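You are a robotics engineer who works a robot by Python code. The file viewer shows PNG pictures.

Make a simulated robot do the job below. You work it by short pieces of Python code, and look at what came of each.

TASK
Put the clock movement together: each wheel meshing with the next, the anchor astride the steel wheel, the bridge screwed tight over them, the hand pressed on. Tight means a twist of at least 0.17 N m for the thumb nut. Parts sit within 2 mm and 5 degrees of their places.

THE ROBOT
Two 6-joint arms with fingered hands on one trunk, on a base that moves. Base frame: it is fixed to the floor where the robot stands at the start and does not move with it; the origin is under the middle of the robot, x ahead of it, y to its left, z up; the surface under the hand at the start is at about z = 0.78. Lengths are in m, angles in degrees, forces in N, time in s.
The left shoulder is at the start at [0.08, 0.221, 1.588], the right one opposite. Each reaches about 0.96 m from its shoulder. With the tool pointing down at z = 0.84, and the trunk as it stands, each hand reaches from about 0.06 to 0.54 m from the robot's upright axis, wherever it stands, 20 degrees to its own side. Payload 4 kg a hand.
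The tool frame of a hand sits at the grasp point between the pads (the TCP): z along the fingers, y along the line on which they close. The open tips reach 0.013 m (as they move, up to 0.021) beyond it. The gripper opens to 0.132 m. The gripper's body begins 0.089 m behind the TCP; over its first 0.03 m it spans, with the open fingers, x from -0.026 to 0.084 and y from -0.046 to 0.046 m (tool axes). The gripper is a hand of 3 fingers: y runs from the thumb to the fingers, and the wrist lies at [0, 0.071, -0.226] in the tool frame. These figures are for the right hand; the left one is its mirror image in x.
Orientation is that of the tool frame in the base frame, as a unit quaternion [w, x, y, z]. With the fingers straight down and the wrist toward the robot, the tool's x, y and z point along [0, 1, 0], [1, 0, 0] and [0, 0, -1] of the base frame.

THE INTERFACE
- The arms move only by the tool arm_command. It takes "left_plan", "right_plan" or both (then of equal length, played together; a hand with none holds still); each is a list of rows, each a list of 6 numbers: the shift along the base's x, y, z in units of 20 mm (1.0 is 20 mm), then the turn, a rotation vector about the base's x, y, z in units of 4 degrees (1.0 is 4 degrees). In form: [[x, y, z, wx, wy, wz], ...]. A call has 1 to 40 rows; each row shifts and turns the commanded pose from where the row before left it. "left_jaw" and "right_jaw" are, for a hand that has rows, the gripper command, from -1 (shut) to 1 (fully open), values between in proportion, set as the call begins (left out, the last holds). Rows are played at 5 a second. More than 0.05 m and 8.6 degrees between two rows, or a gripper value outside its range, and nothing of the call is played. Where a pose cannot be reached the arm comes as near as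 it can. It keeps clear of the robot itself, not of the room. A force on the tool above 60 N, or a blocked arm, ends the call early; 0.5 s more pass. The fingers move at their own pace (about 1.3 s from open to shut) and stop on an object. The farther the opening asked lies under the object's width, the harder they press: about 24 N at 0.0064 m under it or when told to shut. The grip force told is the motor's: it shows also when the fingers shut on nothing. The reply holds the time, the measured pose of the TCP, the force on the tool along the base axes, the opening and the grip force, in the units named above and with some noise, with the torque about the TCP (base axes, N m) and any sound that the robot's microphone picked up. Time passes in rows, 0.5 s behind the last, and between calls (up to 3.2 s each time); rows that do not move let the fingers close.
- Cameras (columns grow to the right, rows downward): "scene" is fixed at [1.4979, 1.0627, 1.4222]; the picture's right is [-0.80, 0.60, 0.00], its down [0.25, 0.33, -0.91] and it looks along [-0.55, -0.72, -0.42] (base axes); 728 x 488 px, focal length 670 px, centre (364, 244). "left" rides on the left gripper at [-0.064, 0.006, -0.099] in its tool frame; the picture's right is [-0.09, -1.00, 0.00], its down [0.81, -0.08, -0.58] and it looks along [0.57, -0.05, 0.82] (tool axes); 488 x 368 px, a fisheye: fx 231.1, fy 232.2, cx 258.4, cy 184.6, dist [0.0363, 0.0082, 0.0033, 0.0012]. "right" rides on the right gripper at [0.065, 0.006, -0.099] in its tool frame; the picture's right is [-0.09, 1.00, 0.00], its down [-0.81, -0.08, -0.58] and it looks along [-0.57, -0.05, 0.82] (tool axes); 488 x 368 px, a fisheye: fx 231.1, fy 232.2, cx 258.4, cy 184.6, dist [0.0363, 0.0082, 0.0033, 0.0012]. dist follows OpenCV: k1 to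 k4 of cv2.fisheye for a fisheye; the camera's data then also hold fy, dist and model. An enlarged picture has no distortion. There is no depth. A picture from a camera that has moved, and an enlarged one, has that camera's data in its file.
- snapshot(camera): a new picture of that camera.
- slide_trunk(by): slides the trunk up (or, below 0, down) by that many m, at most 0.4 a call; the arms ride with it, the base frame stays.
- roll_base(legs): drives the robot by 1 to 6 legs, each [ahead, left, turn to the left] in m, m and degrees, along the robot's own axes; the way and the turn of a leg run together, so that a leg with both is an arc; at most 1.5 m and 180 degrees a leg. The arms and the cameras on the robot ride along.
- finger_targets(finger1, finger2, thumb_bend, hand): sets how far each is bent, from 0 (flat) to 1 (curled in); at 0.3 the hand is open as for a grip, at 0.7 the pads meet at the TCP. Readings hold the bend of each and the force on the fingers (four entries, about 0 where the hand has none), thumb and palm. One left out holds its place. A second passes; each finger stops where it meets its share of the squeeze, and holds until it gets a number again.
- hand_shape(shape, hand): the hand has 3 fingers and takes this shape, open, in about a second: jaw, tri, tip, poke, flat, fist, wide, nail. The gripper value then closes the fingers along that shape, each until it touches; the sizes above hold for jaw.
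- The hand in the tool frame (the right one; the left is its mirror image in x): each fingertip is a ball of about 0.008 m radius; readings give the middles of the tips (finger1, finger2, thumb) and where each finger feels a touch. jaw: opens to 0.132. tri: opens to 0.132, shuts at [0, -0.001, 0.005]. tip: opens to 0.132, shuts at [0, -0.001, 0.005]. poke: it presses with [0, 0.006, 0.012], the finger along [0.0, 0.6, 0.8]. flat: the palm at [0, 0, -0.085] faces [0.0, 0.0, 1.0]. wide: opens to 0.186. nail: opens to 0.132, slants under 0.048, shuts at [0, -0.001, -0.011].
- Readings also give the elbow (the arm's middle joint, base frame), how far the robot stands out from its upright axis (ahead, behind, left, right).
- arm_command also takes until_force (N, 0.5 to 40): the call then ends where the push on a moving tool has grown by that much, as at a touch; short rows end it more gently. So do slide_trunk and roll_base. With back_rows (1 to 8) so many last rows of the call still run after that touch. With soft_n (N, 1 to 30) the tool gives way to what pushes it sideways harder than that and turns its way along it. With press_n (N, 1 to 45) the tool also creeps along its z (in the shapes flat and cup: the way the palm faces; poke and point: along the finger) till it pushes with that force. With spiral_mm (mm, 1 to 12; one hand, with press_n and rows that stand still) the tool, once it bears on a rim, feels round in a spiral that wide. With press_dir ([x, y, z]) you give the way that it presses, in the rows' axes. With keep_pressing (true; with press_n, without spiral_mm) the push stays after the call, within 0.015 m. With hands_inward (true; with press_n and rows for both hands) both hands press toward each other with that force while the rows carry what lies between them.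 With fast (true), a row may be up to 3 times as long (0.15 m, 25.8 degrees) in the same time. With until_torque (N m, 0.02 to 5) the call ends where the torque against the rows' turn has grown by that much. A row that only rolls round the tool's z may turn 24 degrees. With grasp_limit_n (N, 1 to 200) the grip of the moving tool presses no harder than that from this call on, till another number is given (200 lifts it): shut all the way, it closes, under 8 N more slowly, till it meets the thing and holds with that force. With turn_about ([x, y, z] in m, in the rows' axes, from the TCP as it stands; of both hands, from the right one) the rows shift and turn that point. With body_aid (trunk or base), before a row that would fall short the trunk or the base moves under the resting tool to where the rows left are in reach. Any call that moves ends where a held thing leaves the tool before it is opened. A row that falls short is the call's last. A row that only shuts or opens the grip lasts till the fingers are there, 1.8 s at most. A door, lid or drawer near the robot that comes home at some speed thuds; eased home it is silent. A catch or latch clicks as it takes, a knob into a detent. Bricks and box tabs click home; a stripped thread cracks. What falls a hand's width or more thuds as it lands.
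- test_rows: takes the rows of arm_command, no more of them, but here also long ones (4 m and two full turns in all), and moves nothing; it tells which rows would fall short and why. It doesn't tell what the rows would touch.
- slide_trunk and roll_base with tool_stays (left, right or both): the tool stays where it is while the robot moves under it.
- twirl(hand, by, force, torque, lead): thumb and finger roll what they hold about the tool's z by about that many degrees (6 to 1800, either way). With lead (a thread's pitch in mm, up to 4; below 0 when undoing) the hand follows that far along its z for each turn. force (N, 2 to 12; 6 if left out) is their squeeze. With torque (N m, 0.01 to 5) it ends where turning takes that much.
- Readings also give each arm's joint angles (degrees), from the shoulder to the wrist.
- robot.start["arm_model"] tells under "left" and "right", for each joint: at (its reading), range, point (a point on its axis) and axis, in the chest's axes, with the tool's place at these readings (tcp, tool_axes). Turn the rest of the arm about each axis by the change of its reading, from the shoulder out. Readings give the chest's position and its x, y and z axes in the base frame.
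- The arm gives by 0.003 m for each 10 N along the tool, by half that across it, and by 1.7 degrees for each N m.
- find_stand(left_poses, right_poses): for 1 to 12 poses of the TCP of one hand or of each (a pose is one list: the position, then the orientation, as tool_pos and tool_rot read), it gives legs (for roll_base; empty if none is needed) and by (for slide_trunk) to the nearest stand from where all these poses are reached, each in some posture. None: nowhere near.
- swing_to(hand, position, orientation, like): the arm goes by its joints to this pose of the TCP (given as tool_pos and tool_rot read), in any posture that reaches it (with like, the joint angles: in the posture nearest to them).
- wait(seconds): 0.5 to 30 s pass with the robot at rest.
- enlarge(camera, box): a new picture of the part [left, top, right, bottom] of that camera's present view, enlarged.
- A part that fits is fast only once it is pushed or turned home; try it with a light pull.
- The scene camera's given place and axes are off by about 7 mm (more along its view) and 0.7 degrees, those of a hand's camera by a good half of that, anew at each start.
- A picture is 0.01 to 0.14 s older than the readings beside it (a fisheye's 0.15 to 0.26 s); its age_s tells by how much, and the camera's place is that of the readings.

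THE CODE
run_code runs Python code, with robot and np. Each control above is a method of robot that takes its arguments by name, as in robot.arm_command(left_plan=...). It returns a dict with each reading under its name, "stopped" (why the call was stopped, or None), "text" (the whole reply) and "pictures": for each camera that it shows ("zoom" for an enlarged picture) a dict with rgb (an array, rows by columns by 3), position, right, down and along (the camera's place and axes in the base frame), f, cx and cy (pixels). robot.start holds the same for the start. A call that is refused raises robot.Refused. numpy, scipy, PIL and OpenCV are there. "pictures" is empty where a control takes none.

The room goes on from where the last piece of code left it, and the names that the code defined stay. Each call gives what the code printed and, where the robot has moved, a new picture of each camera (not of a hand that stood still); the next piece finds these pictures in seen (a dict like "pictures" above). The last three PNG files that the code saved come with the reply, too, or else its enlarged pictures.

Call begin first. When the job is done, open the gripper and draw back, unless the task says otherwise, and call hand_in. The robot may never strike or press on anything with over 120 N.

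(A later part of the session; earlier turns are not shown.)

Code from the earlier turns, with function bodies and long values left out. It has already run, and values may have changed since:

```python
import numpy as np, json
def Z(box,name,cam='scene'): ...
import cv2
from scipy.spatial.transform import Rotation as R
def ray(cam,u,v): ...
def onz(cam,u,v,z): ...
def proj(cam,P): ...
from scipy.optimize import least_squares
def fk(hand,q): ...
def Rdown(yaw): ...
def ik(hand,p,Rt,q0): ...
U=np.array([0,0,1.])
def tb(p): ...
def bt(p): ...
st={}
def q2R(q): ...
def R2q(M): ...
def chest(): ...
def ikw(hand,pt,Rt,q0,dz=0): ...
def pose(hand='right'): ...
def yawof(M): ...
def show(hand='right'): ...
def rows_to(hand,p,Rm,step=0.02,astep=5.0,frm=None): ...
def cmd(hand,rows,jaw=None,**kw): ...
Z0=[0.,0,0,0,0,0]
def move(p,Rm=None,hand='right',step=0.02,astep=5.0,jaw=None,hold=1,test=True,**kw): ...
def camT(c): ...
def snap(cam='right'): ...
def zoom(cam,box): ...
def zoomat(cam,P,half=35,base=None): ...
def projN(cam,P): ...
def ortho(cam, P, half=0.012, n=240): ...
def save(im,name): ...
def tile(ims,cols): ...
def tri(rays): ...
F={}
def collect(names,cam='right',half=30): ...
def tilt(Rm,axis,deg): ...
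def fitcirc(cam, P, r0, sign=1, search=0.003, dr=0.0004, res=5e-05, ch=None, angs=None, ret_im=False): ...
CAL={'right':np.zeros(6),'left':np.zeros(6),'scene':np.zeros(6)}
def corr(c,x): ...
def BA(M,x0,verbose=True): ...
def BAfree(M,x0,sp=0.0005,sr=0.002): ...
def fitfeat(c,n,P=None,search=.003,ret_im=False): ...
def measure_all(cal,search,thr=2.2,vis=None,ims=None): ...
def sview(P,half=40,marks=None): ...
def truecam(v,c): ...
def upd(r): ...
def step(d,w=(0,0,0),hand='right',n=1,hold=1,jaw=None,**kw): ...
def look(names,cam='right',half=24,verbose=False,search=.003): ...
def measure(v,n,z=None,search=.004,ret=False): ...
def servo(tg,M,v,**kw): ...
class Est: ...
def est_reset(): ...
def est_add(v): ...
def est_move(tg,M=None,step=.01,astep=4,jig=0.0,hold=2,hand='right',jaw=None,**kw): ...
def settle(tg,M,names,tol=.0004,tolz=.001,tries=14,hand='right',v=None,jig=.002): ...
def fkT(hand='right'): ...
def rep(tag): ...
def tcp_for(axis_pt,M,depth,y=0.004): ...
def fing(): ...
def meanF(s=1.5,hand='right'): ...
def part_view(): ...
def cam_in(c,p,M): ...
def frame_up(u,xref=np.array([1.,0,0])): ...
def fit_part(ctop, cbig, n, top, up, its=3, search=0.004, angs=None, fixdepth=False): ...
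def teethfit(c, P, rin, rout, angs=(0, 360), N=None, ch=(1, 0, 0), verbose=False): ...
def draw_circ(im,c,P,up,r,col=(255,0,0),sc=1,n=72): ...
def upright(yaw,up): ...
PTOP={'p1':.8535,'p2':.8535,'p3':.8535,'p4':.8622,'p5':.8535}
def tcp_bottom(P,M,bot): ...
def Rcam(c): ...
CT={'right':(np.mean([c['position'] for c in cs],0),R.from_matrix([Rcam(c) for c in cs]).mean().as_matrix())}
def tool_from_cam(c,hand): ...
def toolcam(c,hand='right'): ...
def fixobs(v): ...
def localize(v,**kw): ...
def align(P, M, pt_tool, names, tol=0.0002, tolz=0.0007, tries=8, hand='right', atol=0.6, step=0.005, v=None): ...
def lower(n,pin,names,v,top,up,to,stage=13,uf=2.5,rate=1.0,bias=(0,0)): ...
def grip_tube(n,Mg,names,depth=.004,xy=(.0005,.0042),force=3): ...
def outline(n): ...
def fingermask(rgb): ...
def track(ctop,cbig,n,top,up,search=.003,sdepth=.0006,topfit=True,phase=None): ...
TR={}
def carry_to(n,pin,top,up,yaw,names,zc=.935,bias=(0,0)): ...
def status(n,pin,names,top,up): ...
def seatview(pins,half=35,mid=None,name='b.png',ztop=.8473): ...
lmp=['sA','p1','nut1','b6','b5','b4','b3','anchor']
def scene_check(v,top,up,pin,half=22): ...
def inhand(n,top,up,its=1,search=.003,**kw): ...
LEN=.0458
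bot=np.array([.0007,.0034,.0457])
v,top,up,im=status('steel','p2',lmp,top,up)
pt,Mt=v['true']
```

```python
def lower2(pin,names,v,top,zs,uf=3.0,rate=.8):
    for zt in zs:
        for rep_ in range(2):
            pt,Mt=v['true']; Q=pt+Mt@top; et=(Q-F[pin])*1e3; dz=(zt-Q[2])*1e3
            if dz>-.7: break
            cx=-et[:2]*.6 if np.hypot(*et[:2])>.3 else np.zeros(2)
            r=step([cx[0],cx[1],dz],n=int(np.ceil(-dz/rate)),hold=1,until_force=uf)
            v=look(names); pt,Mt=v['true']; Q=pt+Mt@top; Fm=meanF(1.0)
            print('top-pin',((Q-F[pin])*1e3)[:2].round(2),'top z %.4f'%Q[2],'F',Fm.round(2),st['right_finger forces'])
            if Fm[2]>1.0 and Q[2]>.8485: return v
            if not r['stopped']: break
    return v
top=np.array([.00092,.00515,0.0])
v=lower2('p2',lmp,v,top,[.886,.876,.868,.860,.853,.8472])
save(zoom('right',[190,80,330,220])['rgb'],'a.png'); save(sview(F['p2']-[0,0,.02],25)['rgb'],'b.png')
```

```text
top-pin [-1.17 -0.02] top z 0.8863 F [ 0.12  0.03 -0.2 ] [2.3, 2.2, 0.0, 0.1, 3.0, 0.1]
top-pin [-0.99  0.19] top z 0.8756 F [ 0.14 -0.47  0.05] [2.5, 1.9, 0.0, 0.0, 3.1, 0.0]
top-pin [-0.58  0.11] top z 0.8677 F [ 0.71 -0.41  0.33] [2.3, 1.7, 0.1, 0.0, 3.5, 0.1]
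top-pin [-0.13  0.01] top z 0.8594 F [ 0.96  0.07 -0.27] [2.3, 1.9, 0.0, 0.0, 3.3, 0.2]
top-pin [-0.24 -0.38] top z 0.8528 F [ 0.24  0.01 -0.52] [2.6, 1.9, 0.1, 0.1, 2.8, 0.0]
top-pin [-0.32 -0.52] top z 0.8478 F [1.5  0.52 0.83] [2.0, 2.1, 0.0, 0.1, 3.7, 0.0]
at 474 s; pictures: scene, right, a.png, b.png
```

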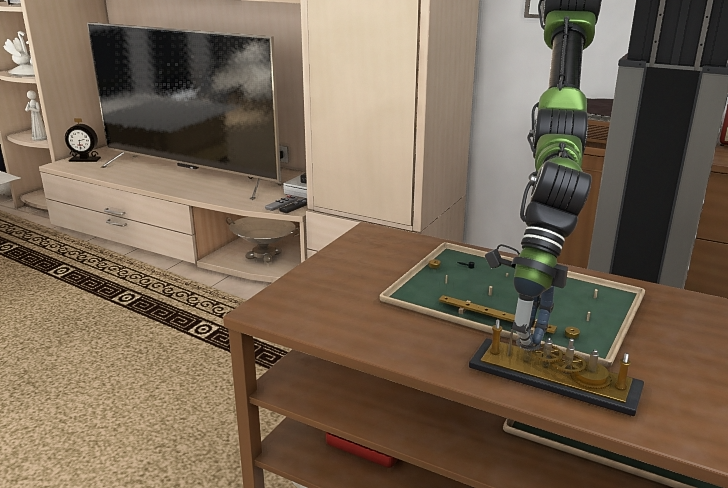

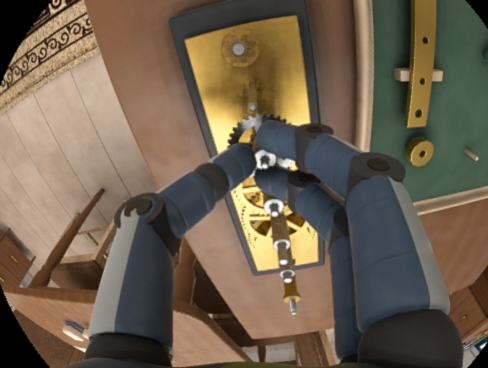

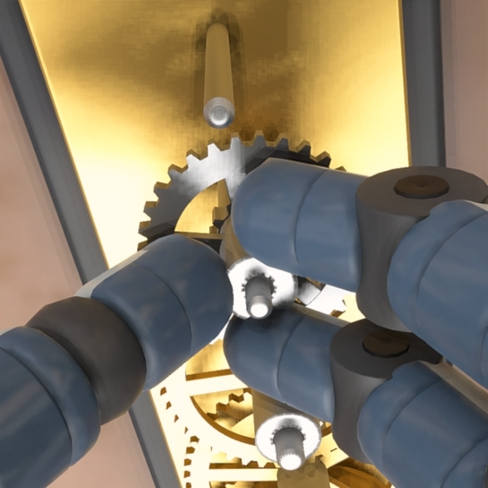

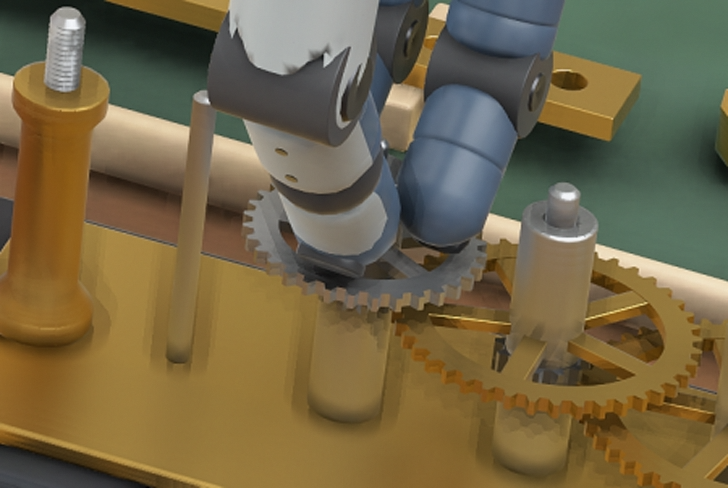

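```python
r=cmd('right',[Z0]*6,jaw=-0.65); fing(); show()
step([0,0,55],n=11,hold=2); show()
seatview(['p2','p3','p4'])
v=collect(lmp+['sB'],half=24); localize(v)
zz=truecam(v,zoom('right',[200,60,320,180]))
t,u,im=track(zz,zz,'steel',np.r_[F['p2'][:2],.8473],U,search=.0007,topfit=False,sdepth=.002); save(im,'a.png'); steel_phase=TR['phase']
Mg=Rdown(178)
move([.76,.13,.92],Mg,jaw=-0.4,grasp_limit_n=200)
move(tcp_for(F['anchor'],Mg,0)+[0,0,.06],Mg,hold=2)
lmc=['nut1','b6','b5','b4','b3','b2']
v=collect(lmc+['anchor'],half=45); localize(v,names=lmc); C=measure(v,'anchor'); vA=v
im=ortho(truecam(v,v['z']['anchor']),F['anchor']-[0,0,.0124],.035,701); save(im,'c.png')
```

```text
gap 0.0235 grip 0.0 tips [[12.1, 19.5, 5.0], [-11.9, 19.7, 5.5], [-0.6, -21.1, 4.7]] F [0.0, 0.0, 0.0, 0.0, 0.0, 0.1] touch [[5.2, 5.7, 5.4], [-4.6, 5.6, 5.0], [1.4, -1.1, 5.0]]
right t 476.6 pos [0.8714 0.1424 0.847 ] yaw 174.76 z [-0.0305  0.0007 -0.9995] F [ 0.4 -0.3  0. ] M [ 0.   -0.02  0.01] gap 0.0235 grip 0.0 stop None
right t 479.3 pos [0.872  0.1418 0.9022] yaw 174.60 z [-0.0268 -0.0017 -0.9996] F [-0.2 -0.   1.7] M [ 0.03 -0.03  0.01] gap 0.0235 grip 0.0 stop None
loc [-0.32 -0.56 -2.22] [-0.04 -0.07 -0.05] {'sA': 0.03, 'p1': 0.03, 'nut1': 0.03, 'b6': 0.04, 'b5': 0.03, 'b4': 0.09, 'b3': 0.06, 'anchor': 0.06}
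steel top [866.37 142.9  848.01] up [0.0145 0.0118 0.9998] bottom [865.71 142.36 802.21] r1 0.00 sc 0.0  match 4.79 phase 3.67
loc [0.89 0.37 0.18] [ 0.02 -0.04  0.09] {'nut1': 0.02, 'b5': 0.04, 'b4': 0.05, 'b3': 0.08, 'b2': 0.04}
anchor [0.6625 0.1044 0.8345] r 2.26 med 0.011 sc 4.6
at 483 s; pictures: scene, right, b.png, a.png, c.png
```

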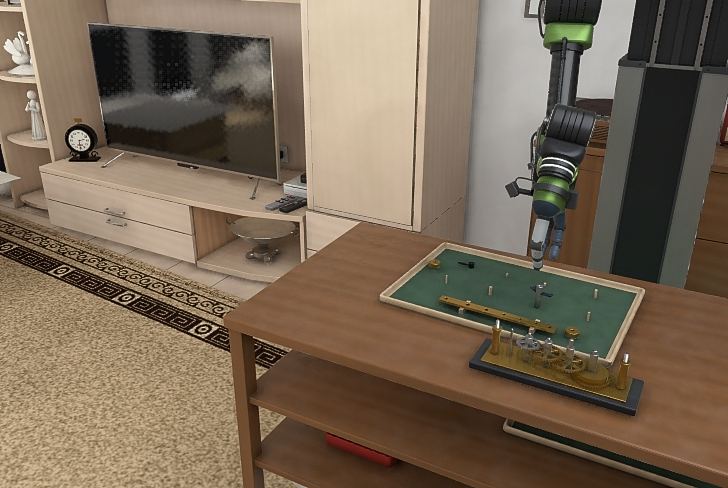

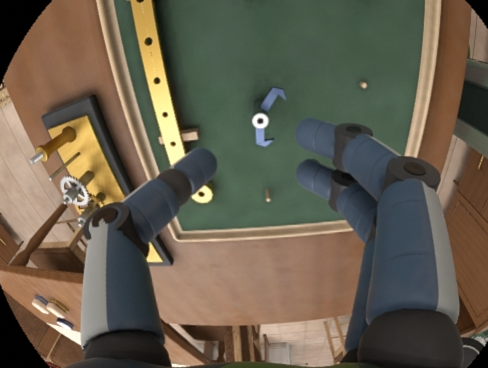

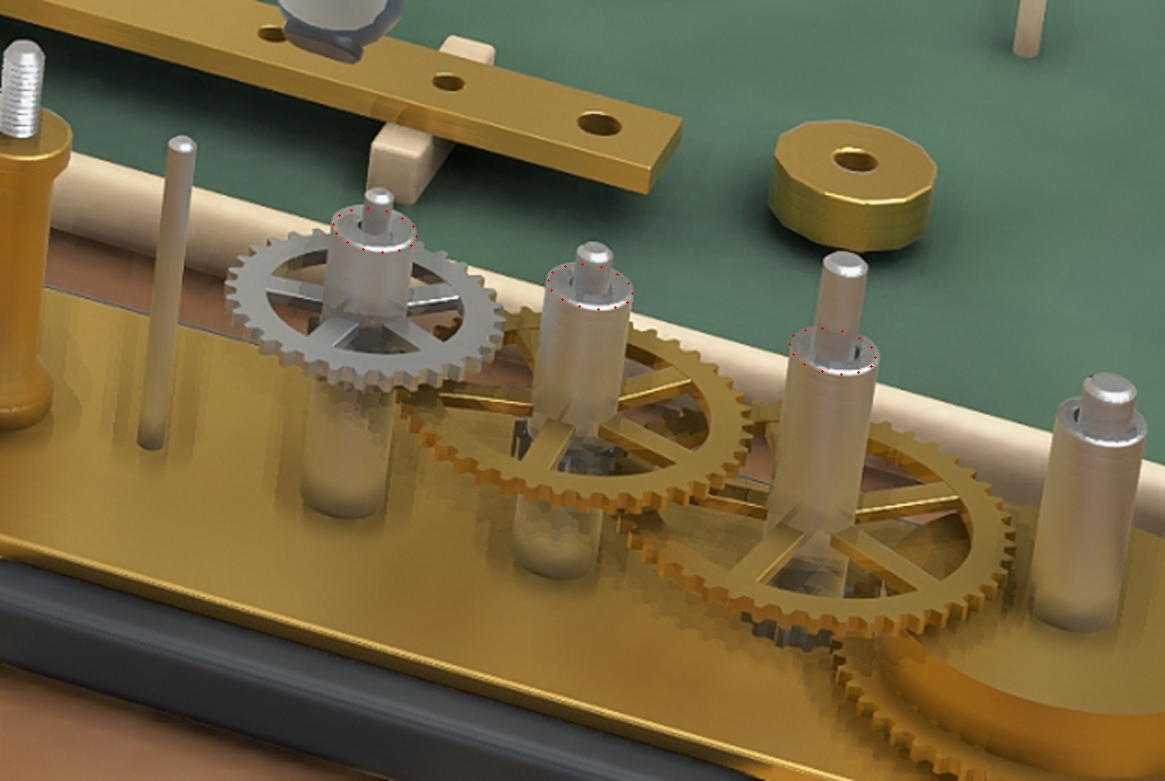

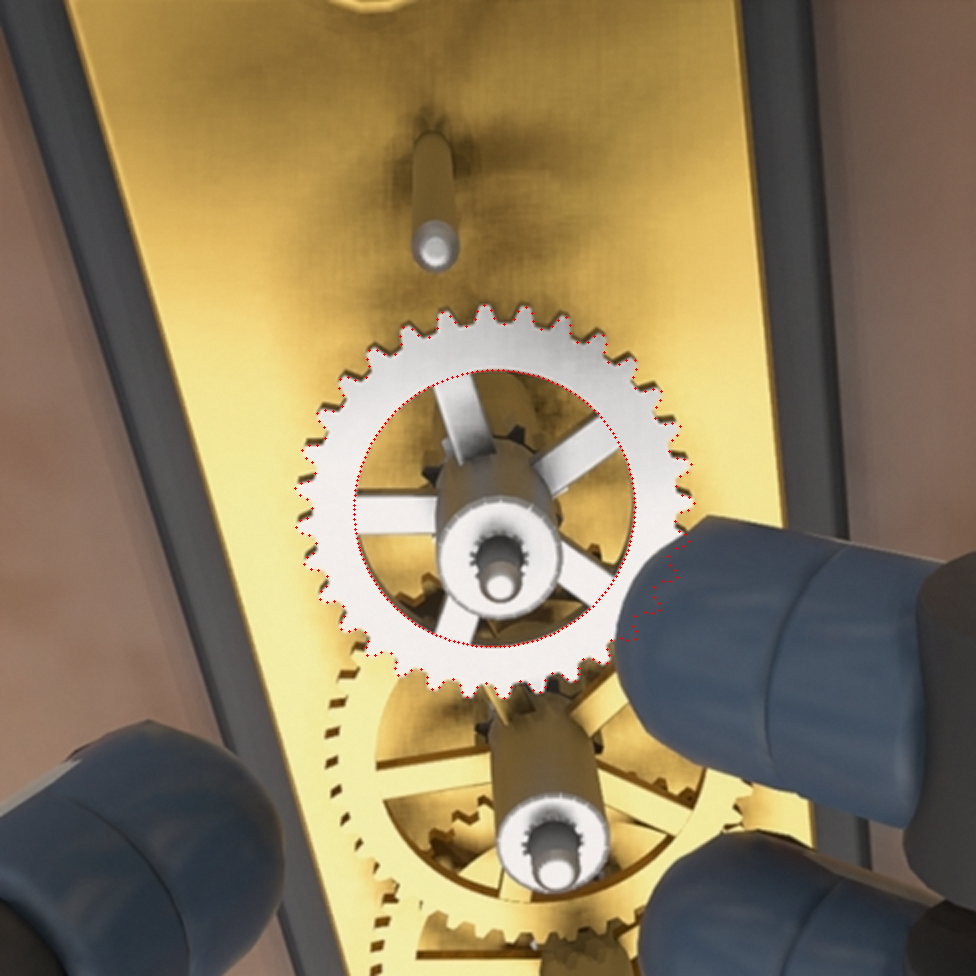

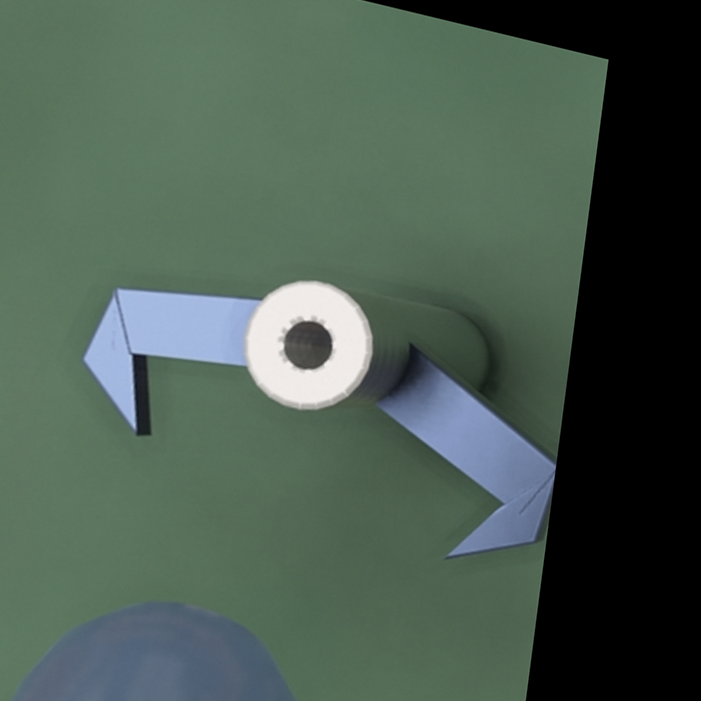

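```python
Mg=Rdown(183)
cmd('right',[Z0]*2,jaw=-0.5)
lma=['anchor','nut1','b6','b4','b3']
v=grip_tube('anchor',Mg,lma,depth=-.0012,xy=(.0006,.0045))
print(meanF())
def spin(deg,pt_tool,n=None,hand='right',**kw):
    p,M=pose(hand); n=n or int(np.ceil(abs(deg)/3))
    r=cmd(hand,[[0,0,0,0,0,deg/n/4]]*n+[Z0],turn_about=[float(x) for x in bt(M@np.array(pt_tool))],**kw)
    if r['stopped']: print('STOPPED',r['stopped'])
    return r
for k in range(3):
    spin(-20,[.0008,.005,0]); v=look(lma[1:]); pt,Mt=v['true']; e=(pt+Mt@[.0008,.005,0]-F['anchor'])*1e3; print(e.round(2),yawof(Mt),meanF(1).round(2),st['right_finger forces'])
    if np.hypot(e[0],e[1])>.7: step([-e[0]*.7,-e[1]*.7,0])
r=cmd('right',[Z0]*6,jaw=-0.55); fing()
step([0,0,30],n=6,hold=2)
v=collect(lmc+['anchor'],half=50); localize(v,names=lmc); C=measure(v,'anchor')
save(ortho(truecam(v,v['z']['anchor']),F['anchor']-[0,0,.0124],.035,701),'c.png')
```

```text
align 0 err [-1.73 -0.75 36.15] ang [-0.18 -0.07 -4.81] n 5
 align 1 err [-0.46  0.8   0.05] ang [-0.12  0.17  0.08] n 5
 align 0 err [-0.46  0.8  22.05] ang [-0.12  0.17  0.08] n 5
 align 1 err [ 0.11  0.11 -1.05] ang [-0.13  0.19  0.11] n 5
 align 2 err [ 0.55 -0.46 -0.75] ang [-0.14  0.14  0.08] n 5
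 align 3 err [-0.6   0.14 -0.81] ang [-0.12  0.13  0.09] n 5
 align 4 err [-0.16  0.1  -0.4 ] ang [-0.14  0.14  0.08] n 5
gap 0.0124 grip 0.0 tips [[12.6, 14.1, 5.4], [-12.5, 13.8, 5.1], [0.6, -16.4, 4.0]] F [0.0, 0.0, 0.0, 0.1, 0.0, 0.1] touch [[5.2, 5.7, 5.4], [-4.6, 5.6, 5.0], [1.4, -1.1, 5.0]]
gap 0.0 grip 3.1 tips [[11.5, 9.7, 6.1], [-12.7, 7.3, 5.1], [-0.1, -6.8, 3.3]] F [3.6, 2.3, 0.0, 0.0, 3.4, 0.0] touch [[6.8, 6.8, 5.1], [-4.9, 6.9, 4.4], [1.6, 0.4, 3.7]]
[ 0.0734  0.0657 -0.08  ]
[-0.17  0.2   1.93] 163.3419559169796 [ 0.01 -0.18  0.08] [3.6, 2.2, 0.0, 0.0, 3.3, 0.0]
[-0.45  0.14  1.64] 143.52402690512923 [-0.07 -0.   -0.02] [3.5, 2.4, 0.0, 0.0, 3.3, 0.1]
[-0.29  0.09  1.72] 123.12390959580019 [-0.06  0.01  0.16] [3.6, 2.4, 0.1, 0.0, 3.1, 0.0]
gap 0.0307 grip 0.1 tips [[11.8, 23.4, 4.5], [-11.6, 23.2, 4.4], [0.2, -24.4, 4.0]] F [0.0, 0.1, 0.0, 0.0, 0.1, 0.0] touch [[6.0, 6.7, 4.4], [-5.2, 7.3, 5.3], [0.9, 0.3, 4.3]]
loc [ 0.29 -0.53 -0.03] [-0.02  0.01  0.04] {'nut1': 0.02, 'b6': 0.02, 'b5': 0.06, 'b4': 0.02, 'b2': 0.02}
anchor [0.6627 0.1052 0.8345] r 2.26 med 0.011 sc 4.7
at 510 s; pictures: scene, right, c.png
```

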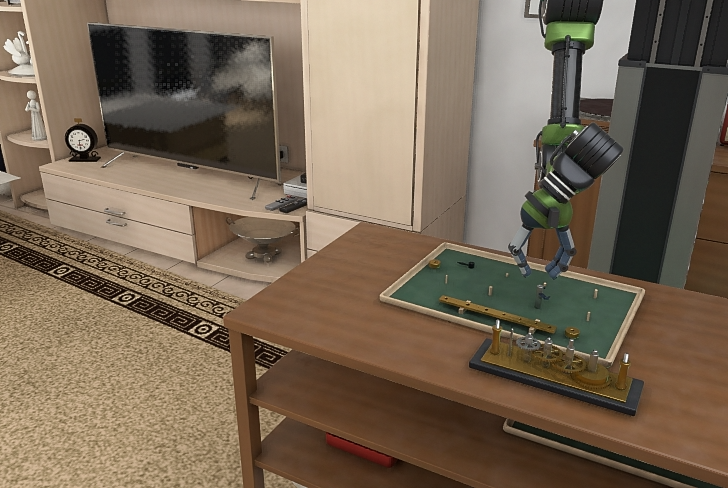

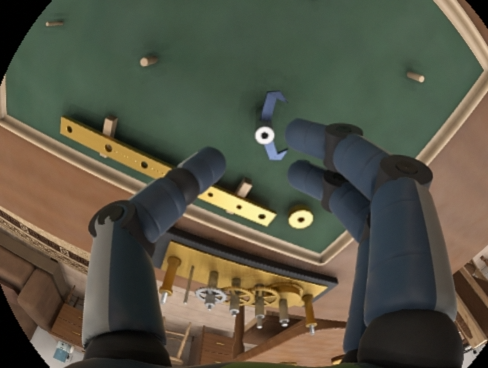

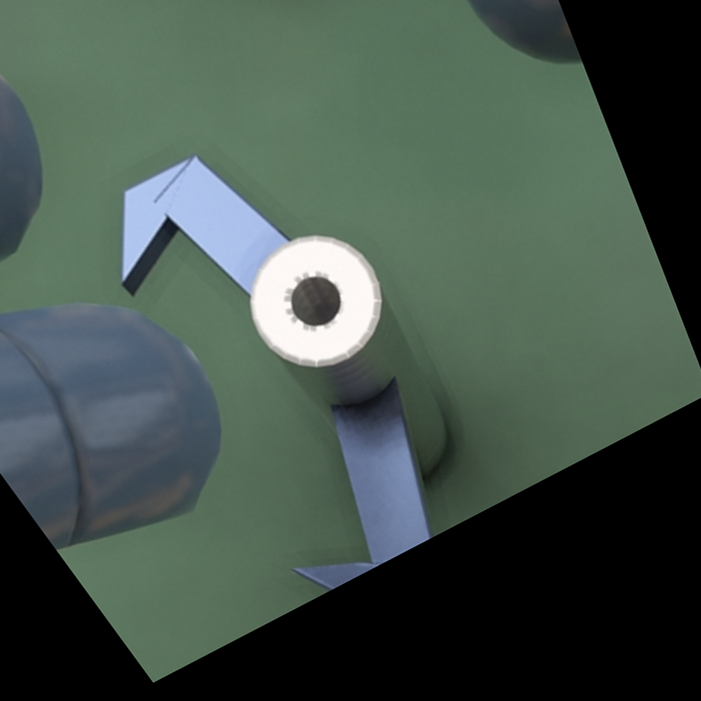

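```python
F['anchor']=C
def Lpose(yaw,t):
    M=Rdown(yaw); return M@R.from_rotvec([0,np.radians(t),0]).as_matrix()
for p,yaw,t in(([.855,.30,.915],165,20),([.855,.30,.915],155,20),([.85,.31,.915],150,25)):
    M=Lpose(yaw,t); q,e=ikw('left',p,M,st['left_joint angles']); camp=np.array(p)+M@[-.064,.006,-.099]
    d=np.array([.8665,.114,.858])-camp; print(q.round(),round(e,3),'cam',camp,'dist',np.linalg.norm(d),'wrist',np.array(p)+M@[0,.071,-.226],'z',M[:,2])
    print(robot.test_rows(left_plan=rows_to('left',p,M))['text'][:200])
```

```text
[ -2.  42.   0.  67.  27. -72. 172.] 0.049 cam [0.8735 0.3924 0.9861] dist 0.3065098124050186 wrist [0.8064 0.393  1.1274] z [-0.0885 -0.3304 -0.9397]
left hand would fall short: row 14, 16 (row 14: joint 6 at its end (1 is at the shoulder); short by 0.01 m and 1.0 degrees; another posture of the arm reaches the last pose; with body_aid the robot lo
[ -2.  45.   0.  62.  31. -75. 164.] 0.0 cam [0.8893 0.3877 0.9861] dist 0.3030953180229486 wrist [0.8233 0.4001 1.1274] z [-0.1445 -0.31   -0.9397]
every row is in reach
left fingertips at the last pose, as now bent (base frame): [[0.585, 0.634, 0.906], [0.584, 0.611, 0.914], [0.733, 0.621, 0.911]]
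[  1.  47.   0.  56.  39. -77. 159.] 0.0 cam [0.8947 0.3995 0.9777] dist 0.3108220508083027 wrist [0.8363 0.4282 1.1198] z [-0.2113 -0.366  -0.9063]
every row is in reach
left fingertips at the last pose, as now bent (base frame): [[0.577, 0.646, 0.905], [0.575, 0.625, 0.915], [0.724, 0.621, 0.911]]
at 510 s; pictures: scene
```

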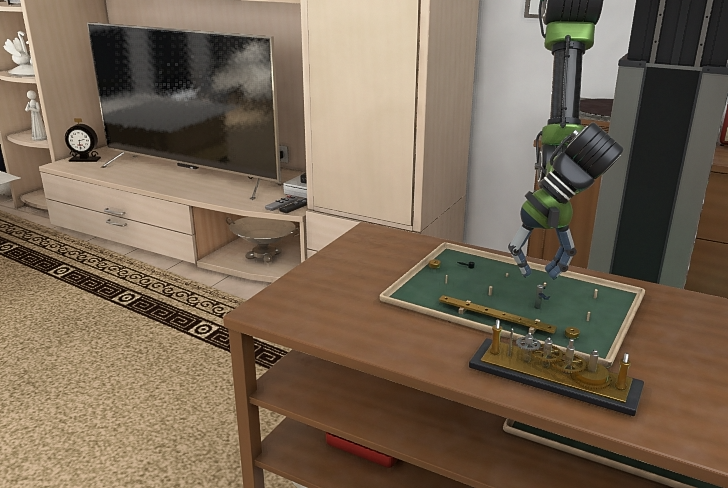

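```python
Mg=Rdown(182)
move(tcp_for(F['anchor'],Mg,0)+[0,0,.035],Mg,jaw=-0.5,grasp_limit_n=200,hold=2)
v=grip_tube('anchor',Mg,lma,depth=-.0012,xy=(.0006,.0045))
print(meanF())
vg=look(lma[1:]); pt,Mt=vg['true']; print('top z in tool if not moved',(Mt.T@(F['anchor']-pt))*1e3)
step([0,0,12],n=10,hold=1,until_force=3); print(meanF()); fing()
step([0,0,23],n=8,hold=1,until_force=3); print(meanF()); fing()
big=zoom('right',[190,80,330,220]); save(cv2.resize(big['rgb'],None,fx=2,fy=2,interpolation=cv2.INTER_CUBIC),'a.png'); save(sview(F['anchor']+[0,0,.01],30)['rgb'],'b.png')
```

```text
align 0 err [ 2.13 -0.64 10.85] ang [-0.1   0.1  -1.09] n 5
 align 1 err [ 0.27 -0.11  1.59] ang [ 0.1  -0.31  1.36] n 5
 align 2 err [-0.56 -0.19  0.61] ang [-0.18  0.17 -0.12] n 5
 align 0 err [-0.56 -0.19 22.61] ang [-0.18  0.17 -0.12] n 5
 align 1 err [-0.23  0.95  2.03] ang [-0.19  0.23 -0.13] n 5
 align 2 err [ 0.35  0.36 -0.26] ang [-0.21  0.13 -0.13] n 5
 align 3 err [-0.15 -0.36 -0.78] ang [-0.2   0.18 -0.12] n 5
gap 0.0131 grip 0.0 tips [[11.8, 14.9, 5.5], [-11.6, 14.7, 4.9], [-0.1, -15.3, 3.5]] F [0.1, 0.1, 0.1, 0.1, 0.1, 0.0] touch [[6.0, 6.7, 4.4], [-5.2, 7.3, 5.3], [0.9, 0.3, 4.3]]
gap 0.0 grip 2.7 tips [[12.3, 8.8, 5.9], [-12.2, 7.1, 4.9], [-0.2, -7.9, 3.8]] F [3.3, 1.7, 0.0, 0.0, 3.4, 0.0] touch [[6.4, 6.2, 5.9], [-4.9, 6.3, 5.1], [1.1, -0.8, 4.5]]
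[-0.0566  0.0693  0.06  ]
top z in tool if not moved [0.3909 4.1086 0.8505]
[-0.1643  0.2931 -0.24  ]
gap 0.0 grip 3.0 tips [[12.3, 8.8, 5.9], [-12.0, 7.0, 5.7], [0.1, -8.8, 3.5]] F [3.2, 1.5, 0.0, 0.0, 3.0, 0.1] touch [[6.2, 5.2, 5.5], [-4.9, 6.9, 6.0], [1.1, -2.0, 4.2]]
[ 0.0879  0.1469 -0.44  ]
gap 0.0 grip 2.6 tips [[12.3, 8.8, 5.9], [-12.0, 7.0, 5.7], [0.1, -8.8, 3.5]] F [3.0, 1.4, 0.0, 0.0, 3.0, 0.0] touch [[5.9, 5.7, 5.3], [-4.8, 6.1, 4.8], [0.7, -1.7, 4.3]]
at 532 s; pictures: scene, right, a.png, b.png
```

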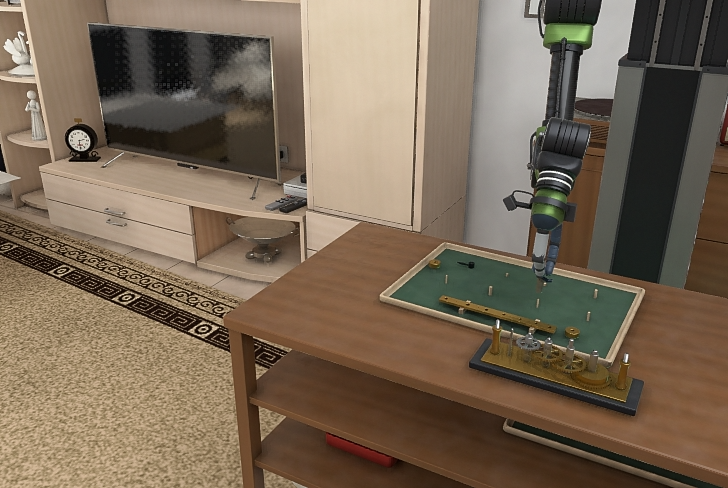

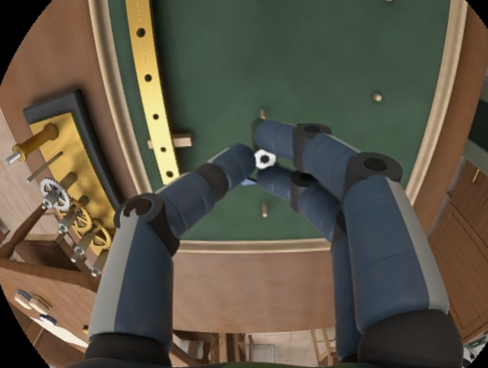

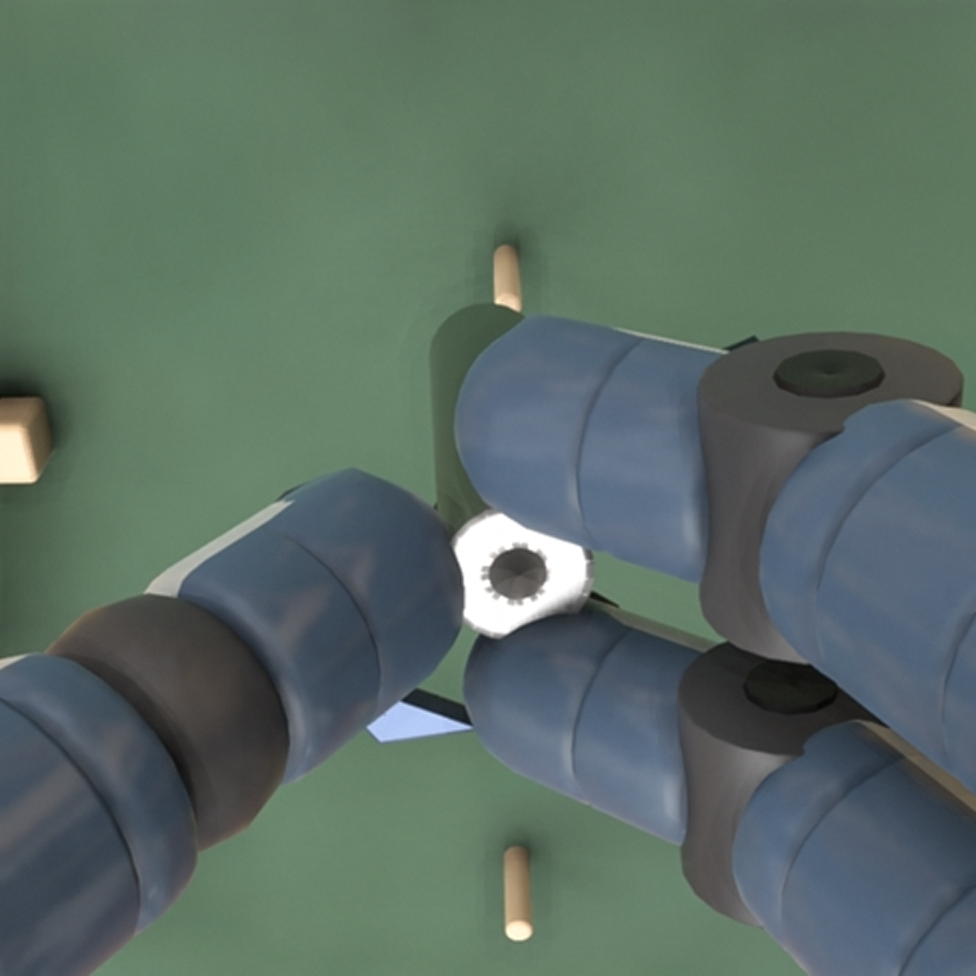

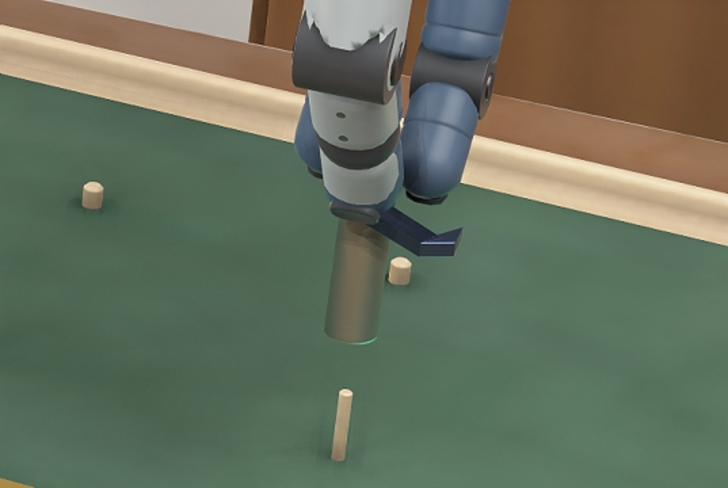

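```python
ct=toolcam(zoom('right',[235,135,295,195])); cb=toolcam(big)
Mp=frame_up(np.array([0,0,-1.])); t0_=np.array([.0005,.005,.0006]); f=fitcirc(cam_in(ct,t0_,Mp),np.zeros(3),.00226,1,search=.002); top=t0_+Mp@f['C']; print(top*1e3,f['r'],f['score'])
# bottom arc points picked in the doubled picture
arc=[(431,352),(437,330),(452,313),(475,304),(500,305)]
pts=np.array([onz(cb,u/2-.25,w/2-.25,top[2]+LEN-.0004) for u,w in arc]); s=least_squares(lambda x:np.hypot(pts[:,0]-x[0],pts[:,1]-x[1])-.0059,[0,.004],x_scale=.001); print(s.x*1e3,s.fun*1e3)
bot=np.r_[s.x,top[2]+LEN]; up=(top-bot)/np.linalg.norm(top-bot); print(up)
heel=onz(cb,380/2-.25,742/2-.25,top[2]+.0124)-(top-up*.0124); print('heel',heel*1e3,np.hypot(*heel[:2]),'table heading',np.degrees(np.arctan2(*(Rdown(152)@heel)[[1,0]])),'want',90.2-66.3)
p,M=pose(); move(np.r_[p[:2],.935],M,step=.01)
Mp1=upright(152,up); P1=np.r_[F['p1'][:2],PTOP['p1']]
tg=tcp_bottom(P1,Mp1,bot); move(np.r_[tg[:2],.935],Mp1,step=.012,astep=3); move(tg+[0,0,.014],Mp1,step=.006,hold=2); show()
move([.845,.285,.915],Lpose(155,15),hand='left',hold=2); show('left')
save(zoomat('left',P1,45)['rgb'],'a.png'); save(sview(P1+[0,0,.015],30)['rgb'],'b.png')
```

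```text
[0.6223 5.0139 0.6   ] 0.0022754595937207467 4.01489228691433
[0.7529 2.7498] [-0.1171  0.0446  0.101  -0.0045 -0.0868]
[-0.0028  0.0494 -0.9988]
heel [-23.5653 -14.0656   0.0152] 0.02744380348962672 table heading 31.168009526084905 want 23.900000000000006
right t 539.2 pos [0.8715 0.1128 0.9135] yaw 152.07 z [-0.0477  0.0281 -0.9985] F [-0.3 -0.3 -0.3] M [-0.01  0.02 -0.01] gap 0.0 grip 3.1 stop None
left t 543.6 pos [0.8448 0.2831 0.9146] yaw 154.99 z [-0.1093 -0.2352 -0.9658] F [ 0.5  0.1 -1. ] M [ 0.01 -0.01  0.  ] gap 0.1321 grip 0.1 stop None
at 544 s; pictures: scene, right, left, a.png, b.png
```

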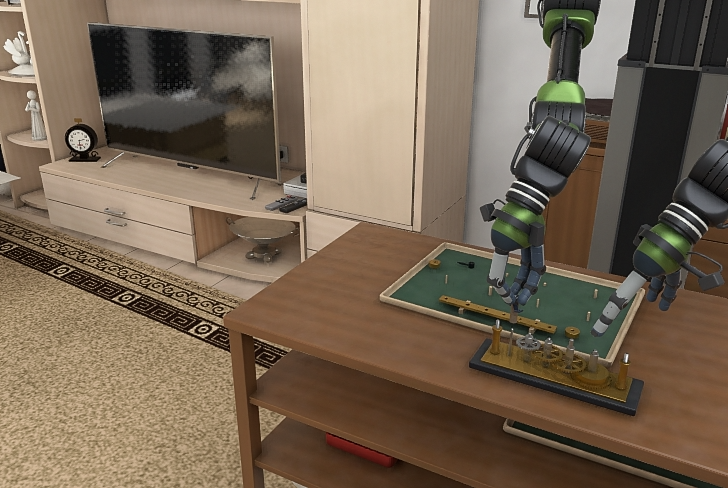

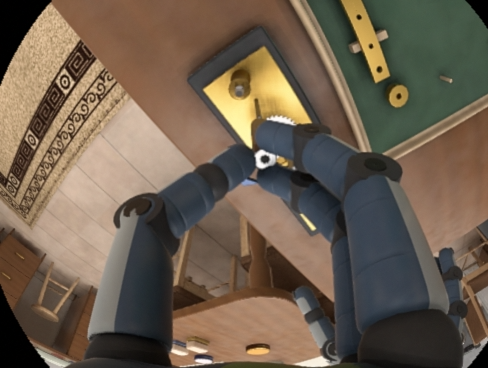

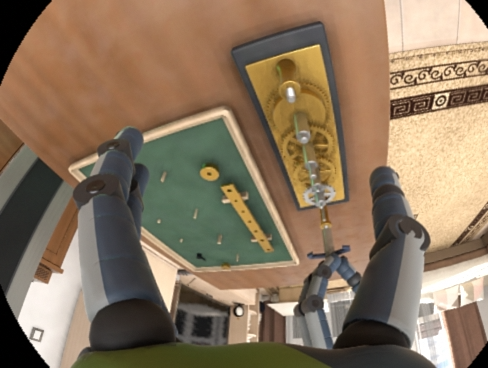

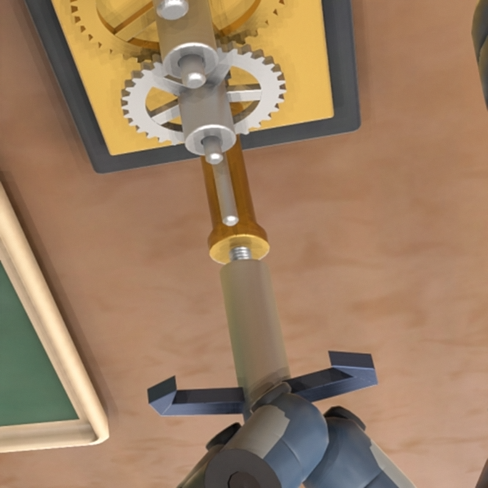

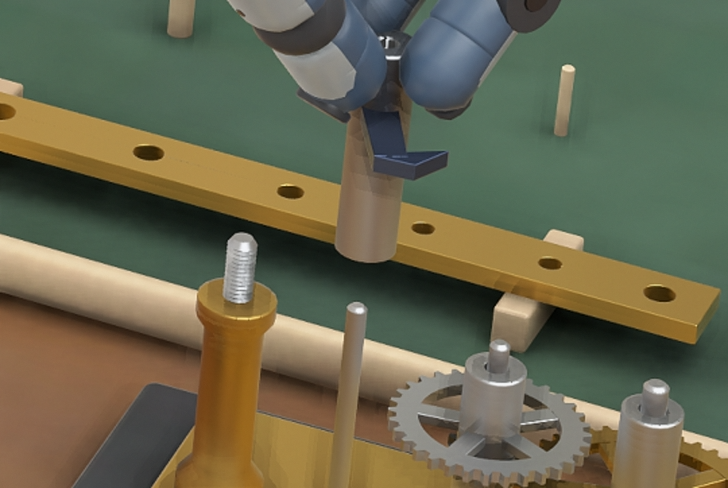

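```python
Lb=snap('left')
hp=dict(sB=(290,94),p5=(305,137),p4=(312,178),nut1=(209,174),b6=(228,191))
zL=zoomat('left',P1,45,Lb)
obs=[(Lb,F['sB'],(291,96)),(Lb,F['nut1'],(209,174)),(Lb,F['b6'],(228,191)),(zL,P1,(230,219)),(zL,np.r_[F['p2'][:2],.8535],(215,158)),(zL,np.r_[F['p3'][:2],.8535],(195,80)),(zL,np.r_[F['p4'][:2],.8622],(173,8))]
s=least_squares(lambda x:np.r_[np.concatenate([(proj(corr(c,x),P)-uv)/(1 if c is Lb else 3) for c,P,uv in obs]),x[:3]/.006,x[3:]/.008],np.zeros(6),x_scale=.001,loss='soft_l1')
print(s.x,s.fun.round(1)); CAL['left']=s.x
cs=[]
for i in range(1): cs.append(cam_in(Lb,*pose('left')))
CT['left']=(np.array([-.0652,.0061,-.0988]),np.diag([-1,1,1])@CT['right'][1]@np.diag([-1,1,1])); print(cs[0]['position'],Rcam(cs[0]),CT['left'])
lml=['sB','p5','p4','p3','p2','p1','nut1','b6','b5','b4']
vL=collect(lml,cam='left',half=20); localize(vL,sp=.002,sr=.005)
CAL['left']=CAL['left']
ANC=np.array([[2.97+.1,23.65],[10.75,24.4],[15.72,16.65],[8.4,20.0]])*1e-3
def draw_anchor(im,c,top,up,head,sc):
    Mq=frame_up(up,np.array([np.cos(np.radians(head)),np.sin(np.radians(head)),0]))
    for s_ in(1,-1):
        for x,y in ANC:
            u,w=proj(c,top-up*.0124+Mq@[x,y*s_,0]); cv2.circle(im,(int(round((u+.5)*sc-.5)),int(round((w+.5)*sc-.5))),2,(255,0,0),-1)
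    draw_circ(im,c,top-up*(LEN-.0004),up,.0059,sc=sc,n=18)
    draw_circ(im,c,np.r_[F['p1'][:2],F['p1'][2]],U,.002,sc=sc,n=8,col=(0,255,255))
lmp=['sA','nut1','b6','b5','b4','b3','p1']
def anchor_views(v,head_off=0):
    pt,Mt=v['true']; T_=pt+Mt@top; u_=Mt@up; hh=Mt@heel; head=np.degrees(np.arctan2(hh[1],hh[0]))+66.3+head_off
    print('head',head,'bottom-pin',(T_-u_*LEN-P1)*1e3)
    vL=collect(lml,cam='left',half=20); localize(vL,sp=.002,sr=.005)
    z=truecam(vL,zoomat('left',T_-[0,0,.03],32,corr(vL['base'],CAL['left']))); im=cv2.resize(z['rgb'],None,fx=2,fy=2,interpolation=cv2.INTER_CUBIC); draw_anchor(im,z,T_,u_,head,2); save(im[::-1,::-1].copy(),'a.png')
    z2=sview(T_-[0,0,.03],26); im=cv2.resize(z2['rgb'],None,fx=1.6,fy=1.6,interpolation=cv2.INTER_CUBIC); draw_anchor(im,z2,T_,u_,head,1.6); save(im,'b.png')
    return z,z2
Mp1=upright(145,up)
v=align(P1+[0,0,.006],Mp1,bot,lmp,tol=.0006,tolz=.001)
zl,zs=anchor_views(v)
```

```text
[-0.0028  0.0023 -0.0003  0.0022  0.0001 -0.0009] [-0.1  0.9 -1.6 -0.2  0.1 -0.4  0.6  0.5  0.2 -0.  -0.2 -0.4 -0.1 -0.3 -0.5  0.4 -0.1  0.3  0.  -0.1]
[-0.0626  0.0054 -0.1014] [[-0.0938  0.8156  0.571 ]
 [-0.9956 -0.0761 -0.055 ]
 [-0.0013 -0.5736  0.8192]] (array([-0.0652,  0.0061, -0.0988]), array([[-0.0936,  0.8143,  0.5729],
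       [-0.9956, -0.076 , -0.0546],
       [-0.0009, -0.5755,  0.8178]]))
loc [0.75 4.02 3.04] [0.34 0.41 0.08] {'sB': 0.02, 'p4': 0.16, 'p2': 0.14, 'nut1': 0.03, 'b6': 0.06, 'b5': 0.02, 'b4': 0.08}
 align 0 err [0.67 0.35 7.61] ang [0.25 0.34 7.01] n 6
 align 1 err [0.04 0.41 1.34] ang [ 0.06 -0.14  0.55] n 6
 align 2 err [ 0.19  0.11 -0.22] ang [ 0.03 -0.18  0.17] n 6
head 90.66886975413315 bottom-pin [0.1919 0.1097 5.841 ]
loc [1.93 1.62 3.11] [ 0.09  0.37 -0.07] {'sB': 0.04, 'p4': 0.14, 'p2': 0.11, 'p1': 0.02, 'nut1': 0.03, 'b6': 0.04, 'b5': 0.07}
at 545 s; pictures: scene, right, a.png, b.png
```

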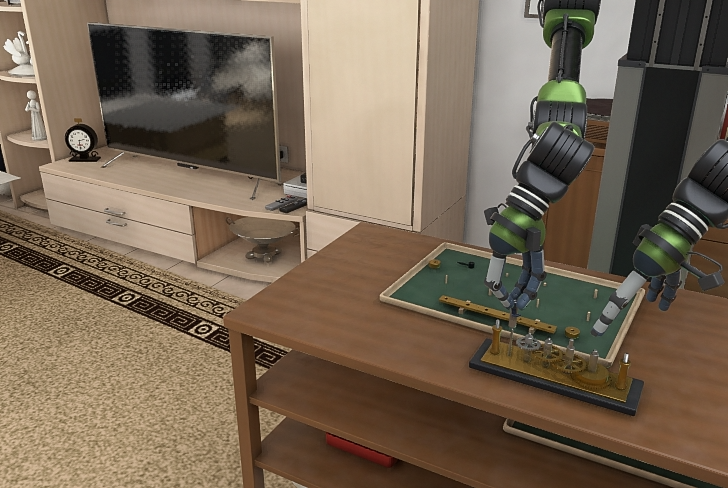

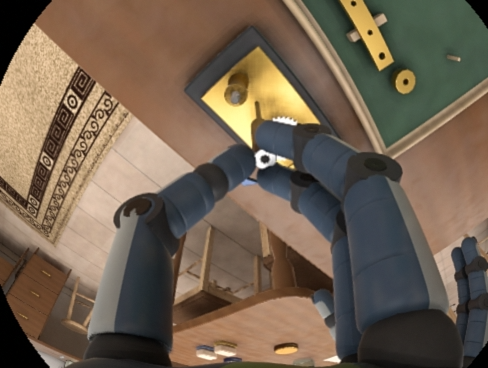

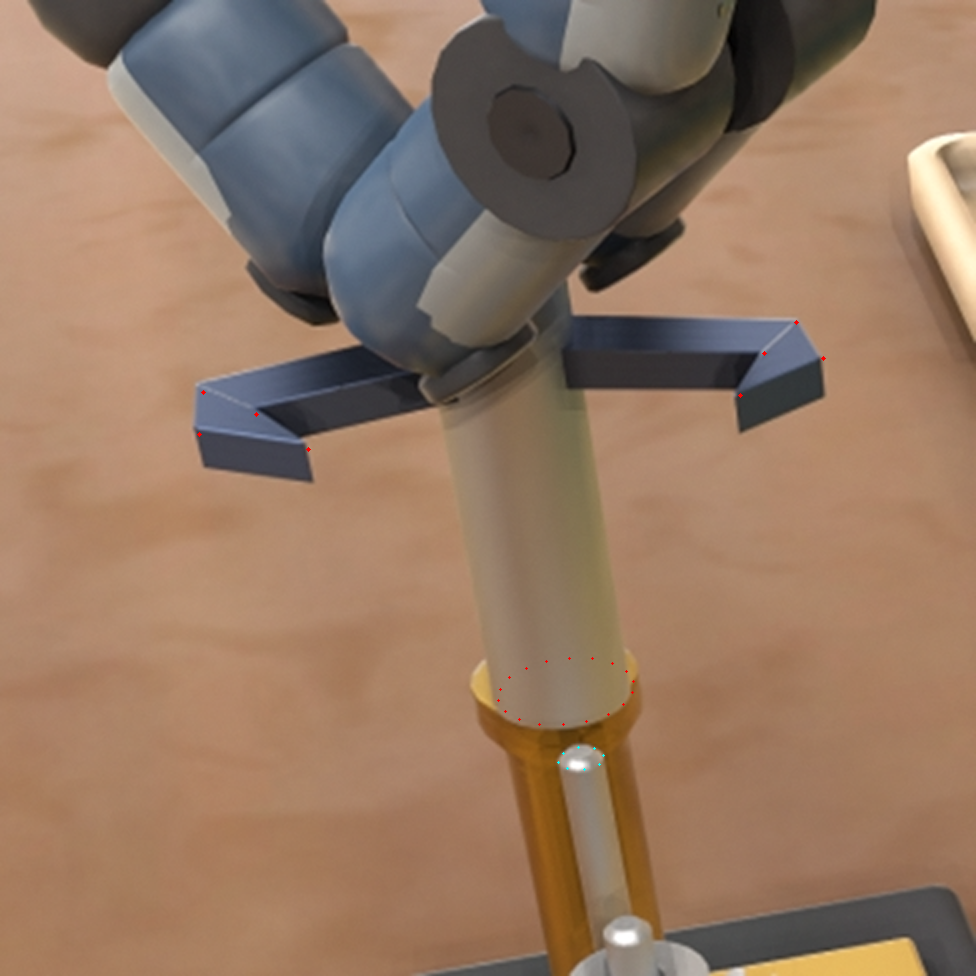

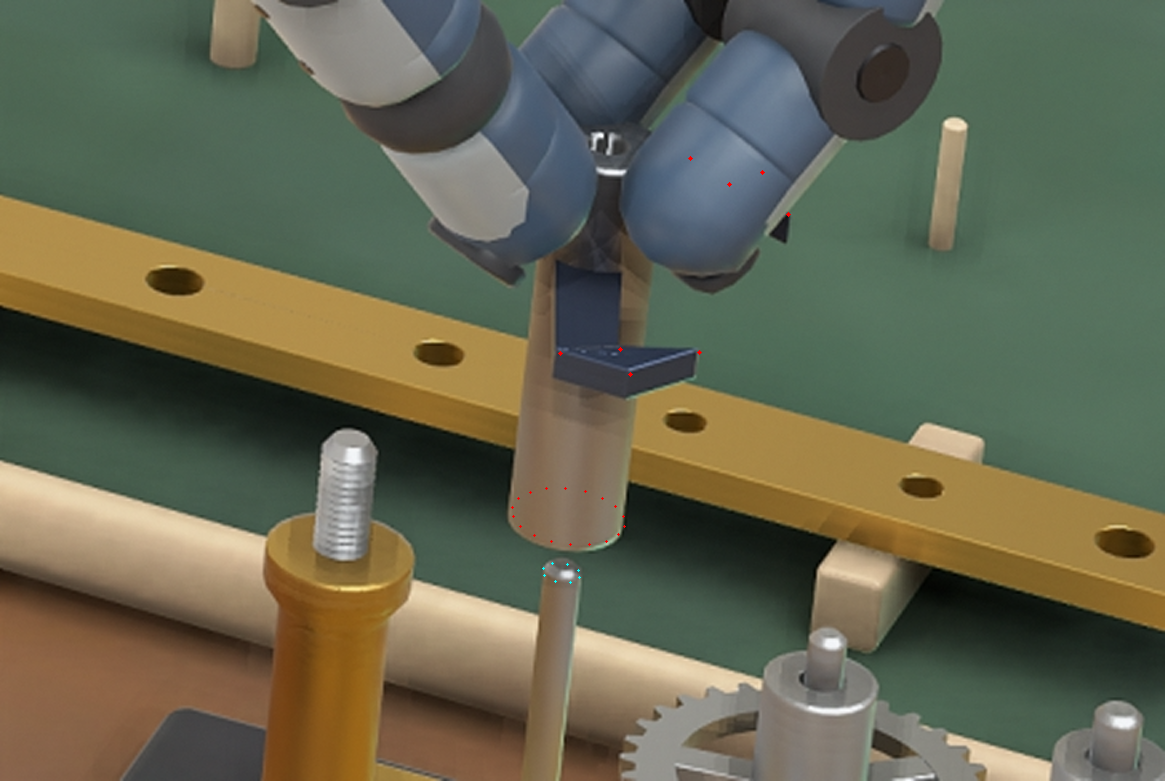

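```python
pt,Mt=v['true']; bot=bot+Mt.T@np.array([.0004,-.00035,0]); up=(top-bot)/np.linalg.norm(top-bot)
v=align(P1+[0,0,.0022],Mt,bot,lmp,tol=.00035,tolz=.001,atol=1,v=v)
r=step([0,0,-6],n=12,hold=1,until_force=2.5)
v=look(lmp); print(meanF()); fing()
zl,zs=anchor_views(v)
```

```text
align 0 err [ 0.59 -0.24  3.58] ang [-0. -0. -0.] n 6
 align 1 err [ 0.18 -0.07  0.19] ang [ 0.01  0.08 -0.01] n 6
[ 0.2288  0.0945 -0.33  ]
gap 0.0 grip 3.3 tips [[12.3, 8.8, 5.9], [-12.0, 7.0, 5.7], [0.0, -8.3, 3.6]] F [3.1, 1.4, 0.1, 0.0, 2.9, 0.1] touch [[5.8, 5.2, 5.5], [-5.1, 5.9, 5.0], [1.6, -0.3, 4.3]]
head 90.66258101574816 bottom-pin [ 0.5097  0.1343 -4.2259]
loc [2.07 1.54 2.95] [ 0.09  0.38 -0.08] {'sB': 0.04, 'p4': 0.15, 'p2': 0.11, 'nut1': 0.04, 'b6': 0.03, 'b5': 0.08}
at 551 s; pictures: scene, right, a.png, b.png
```

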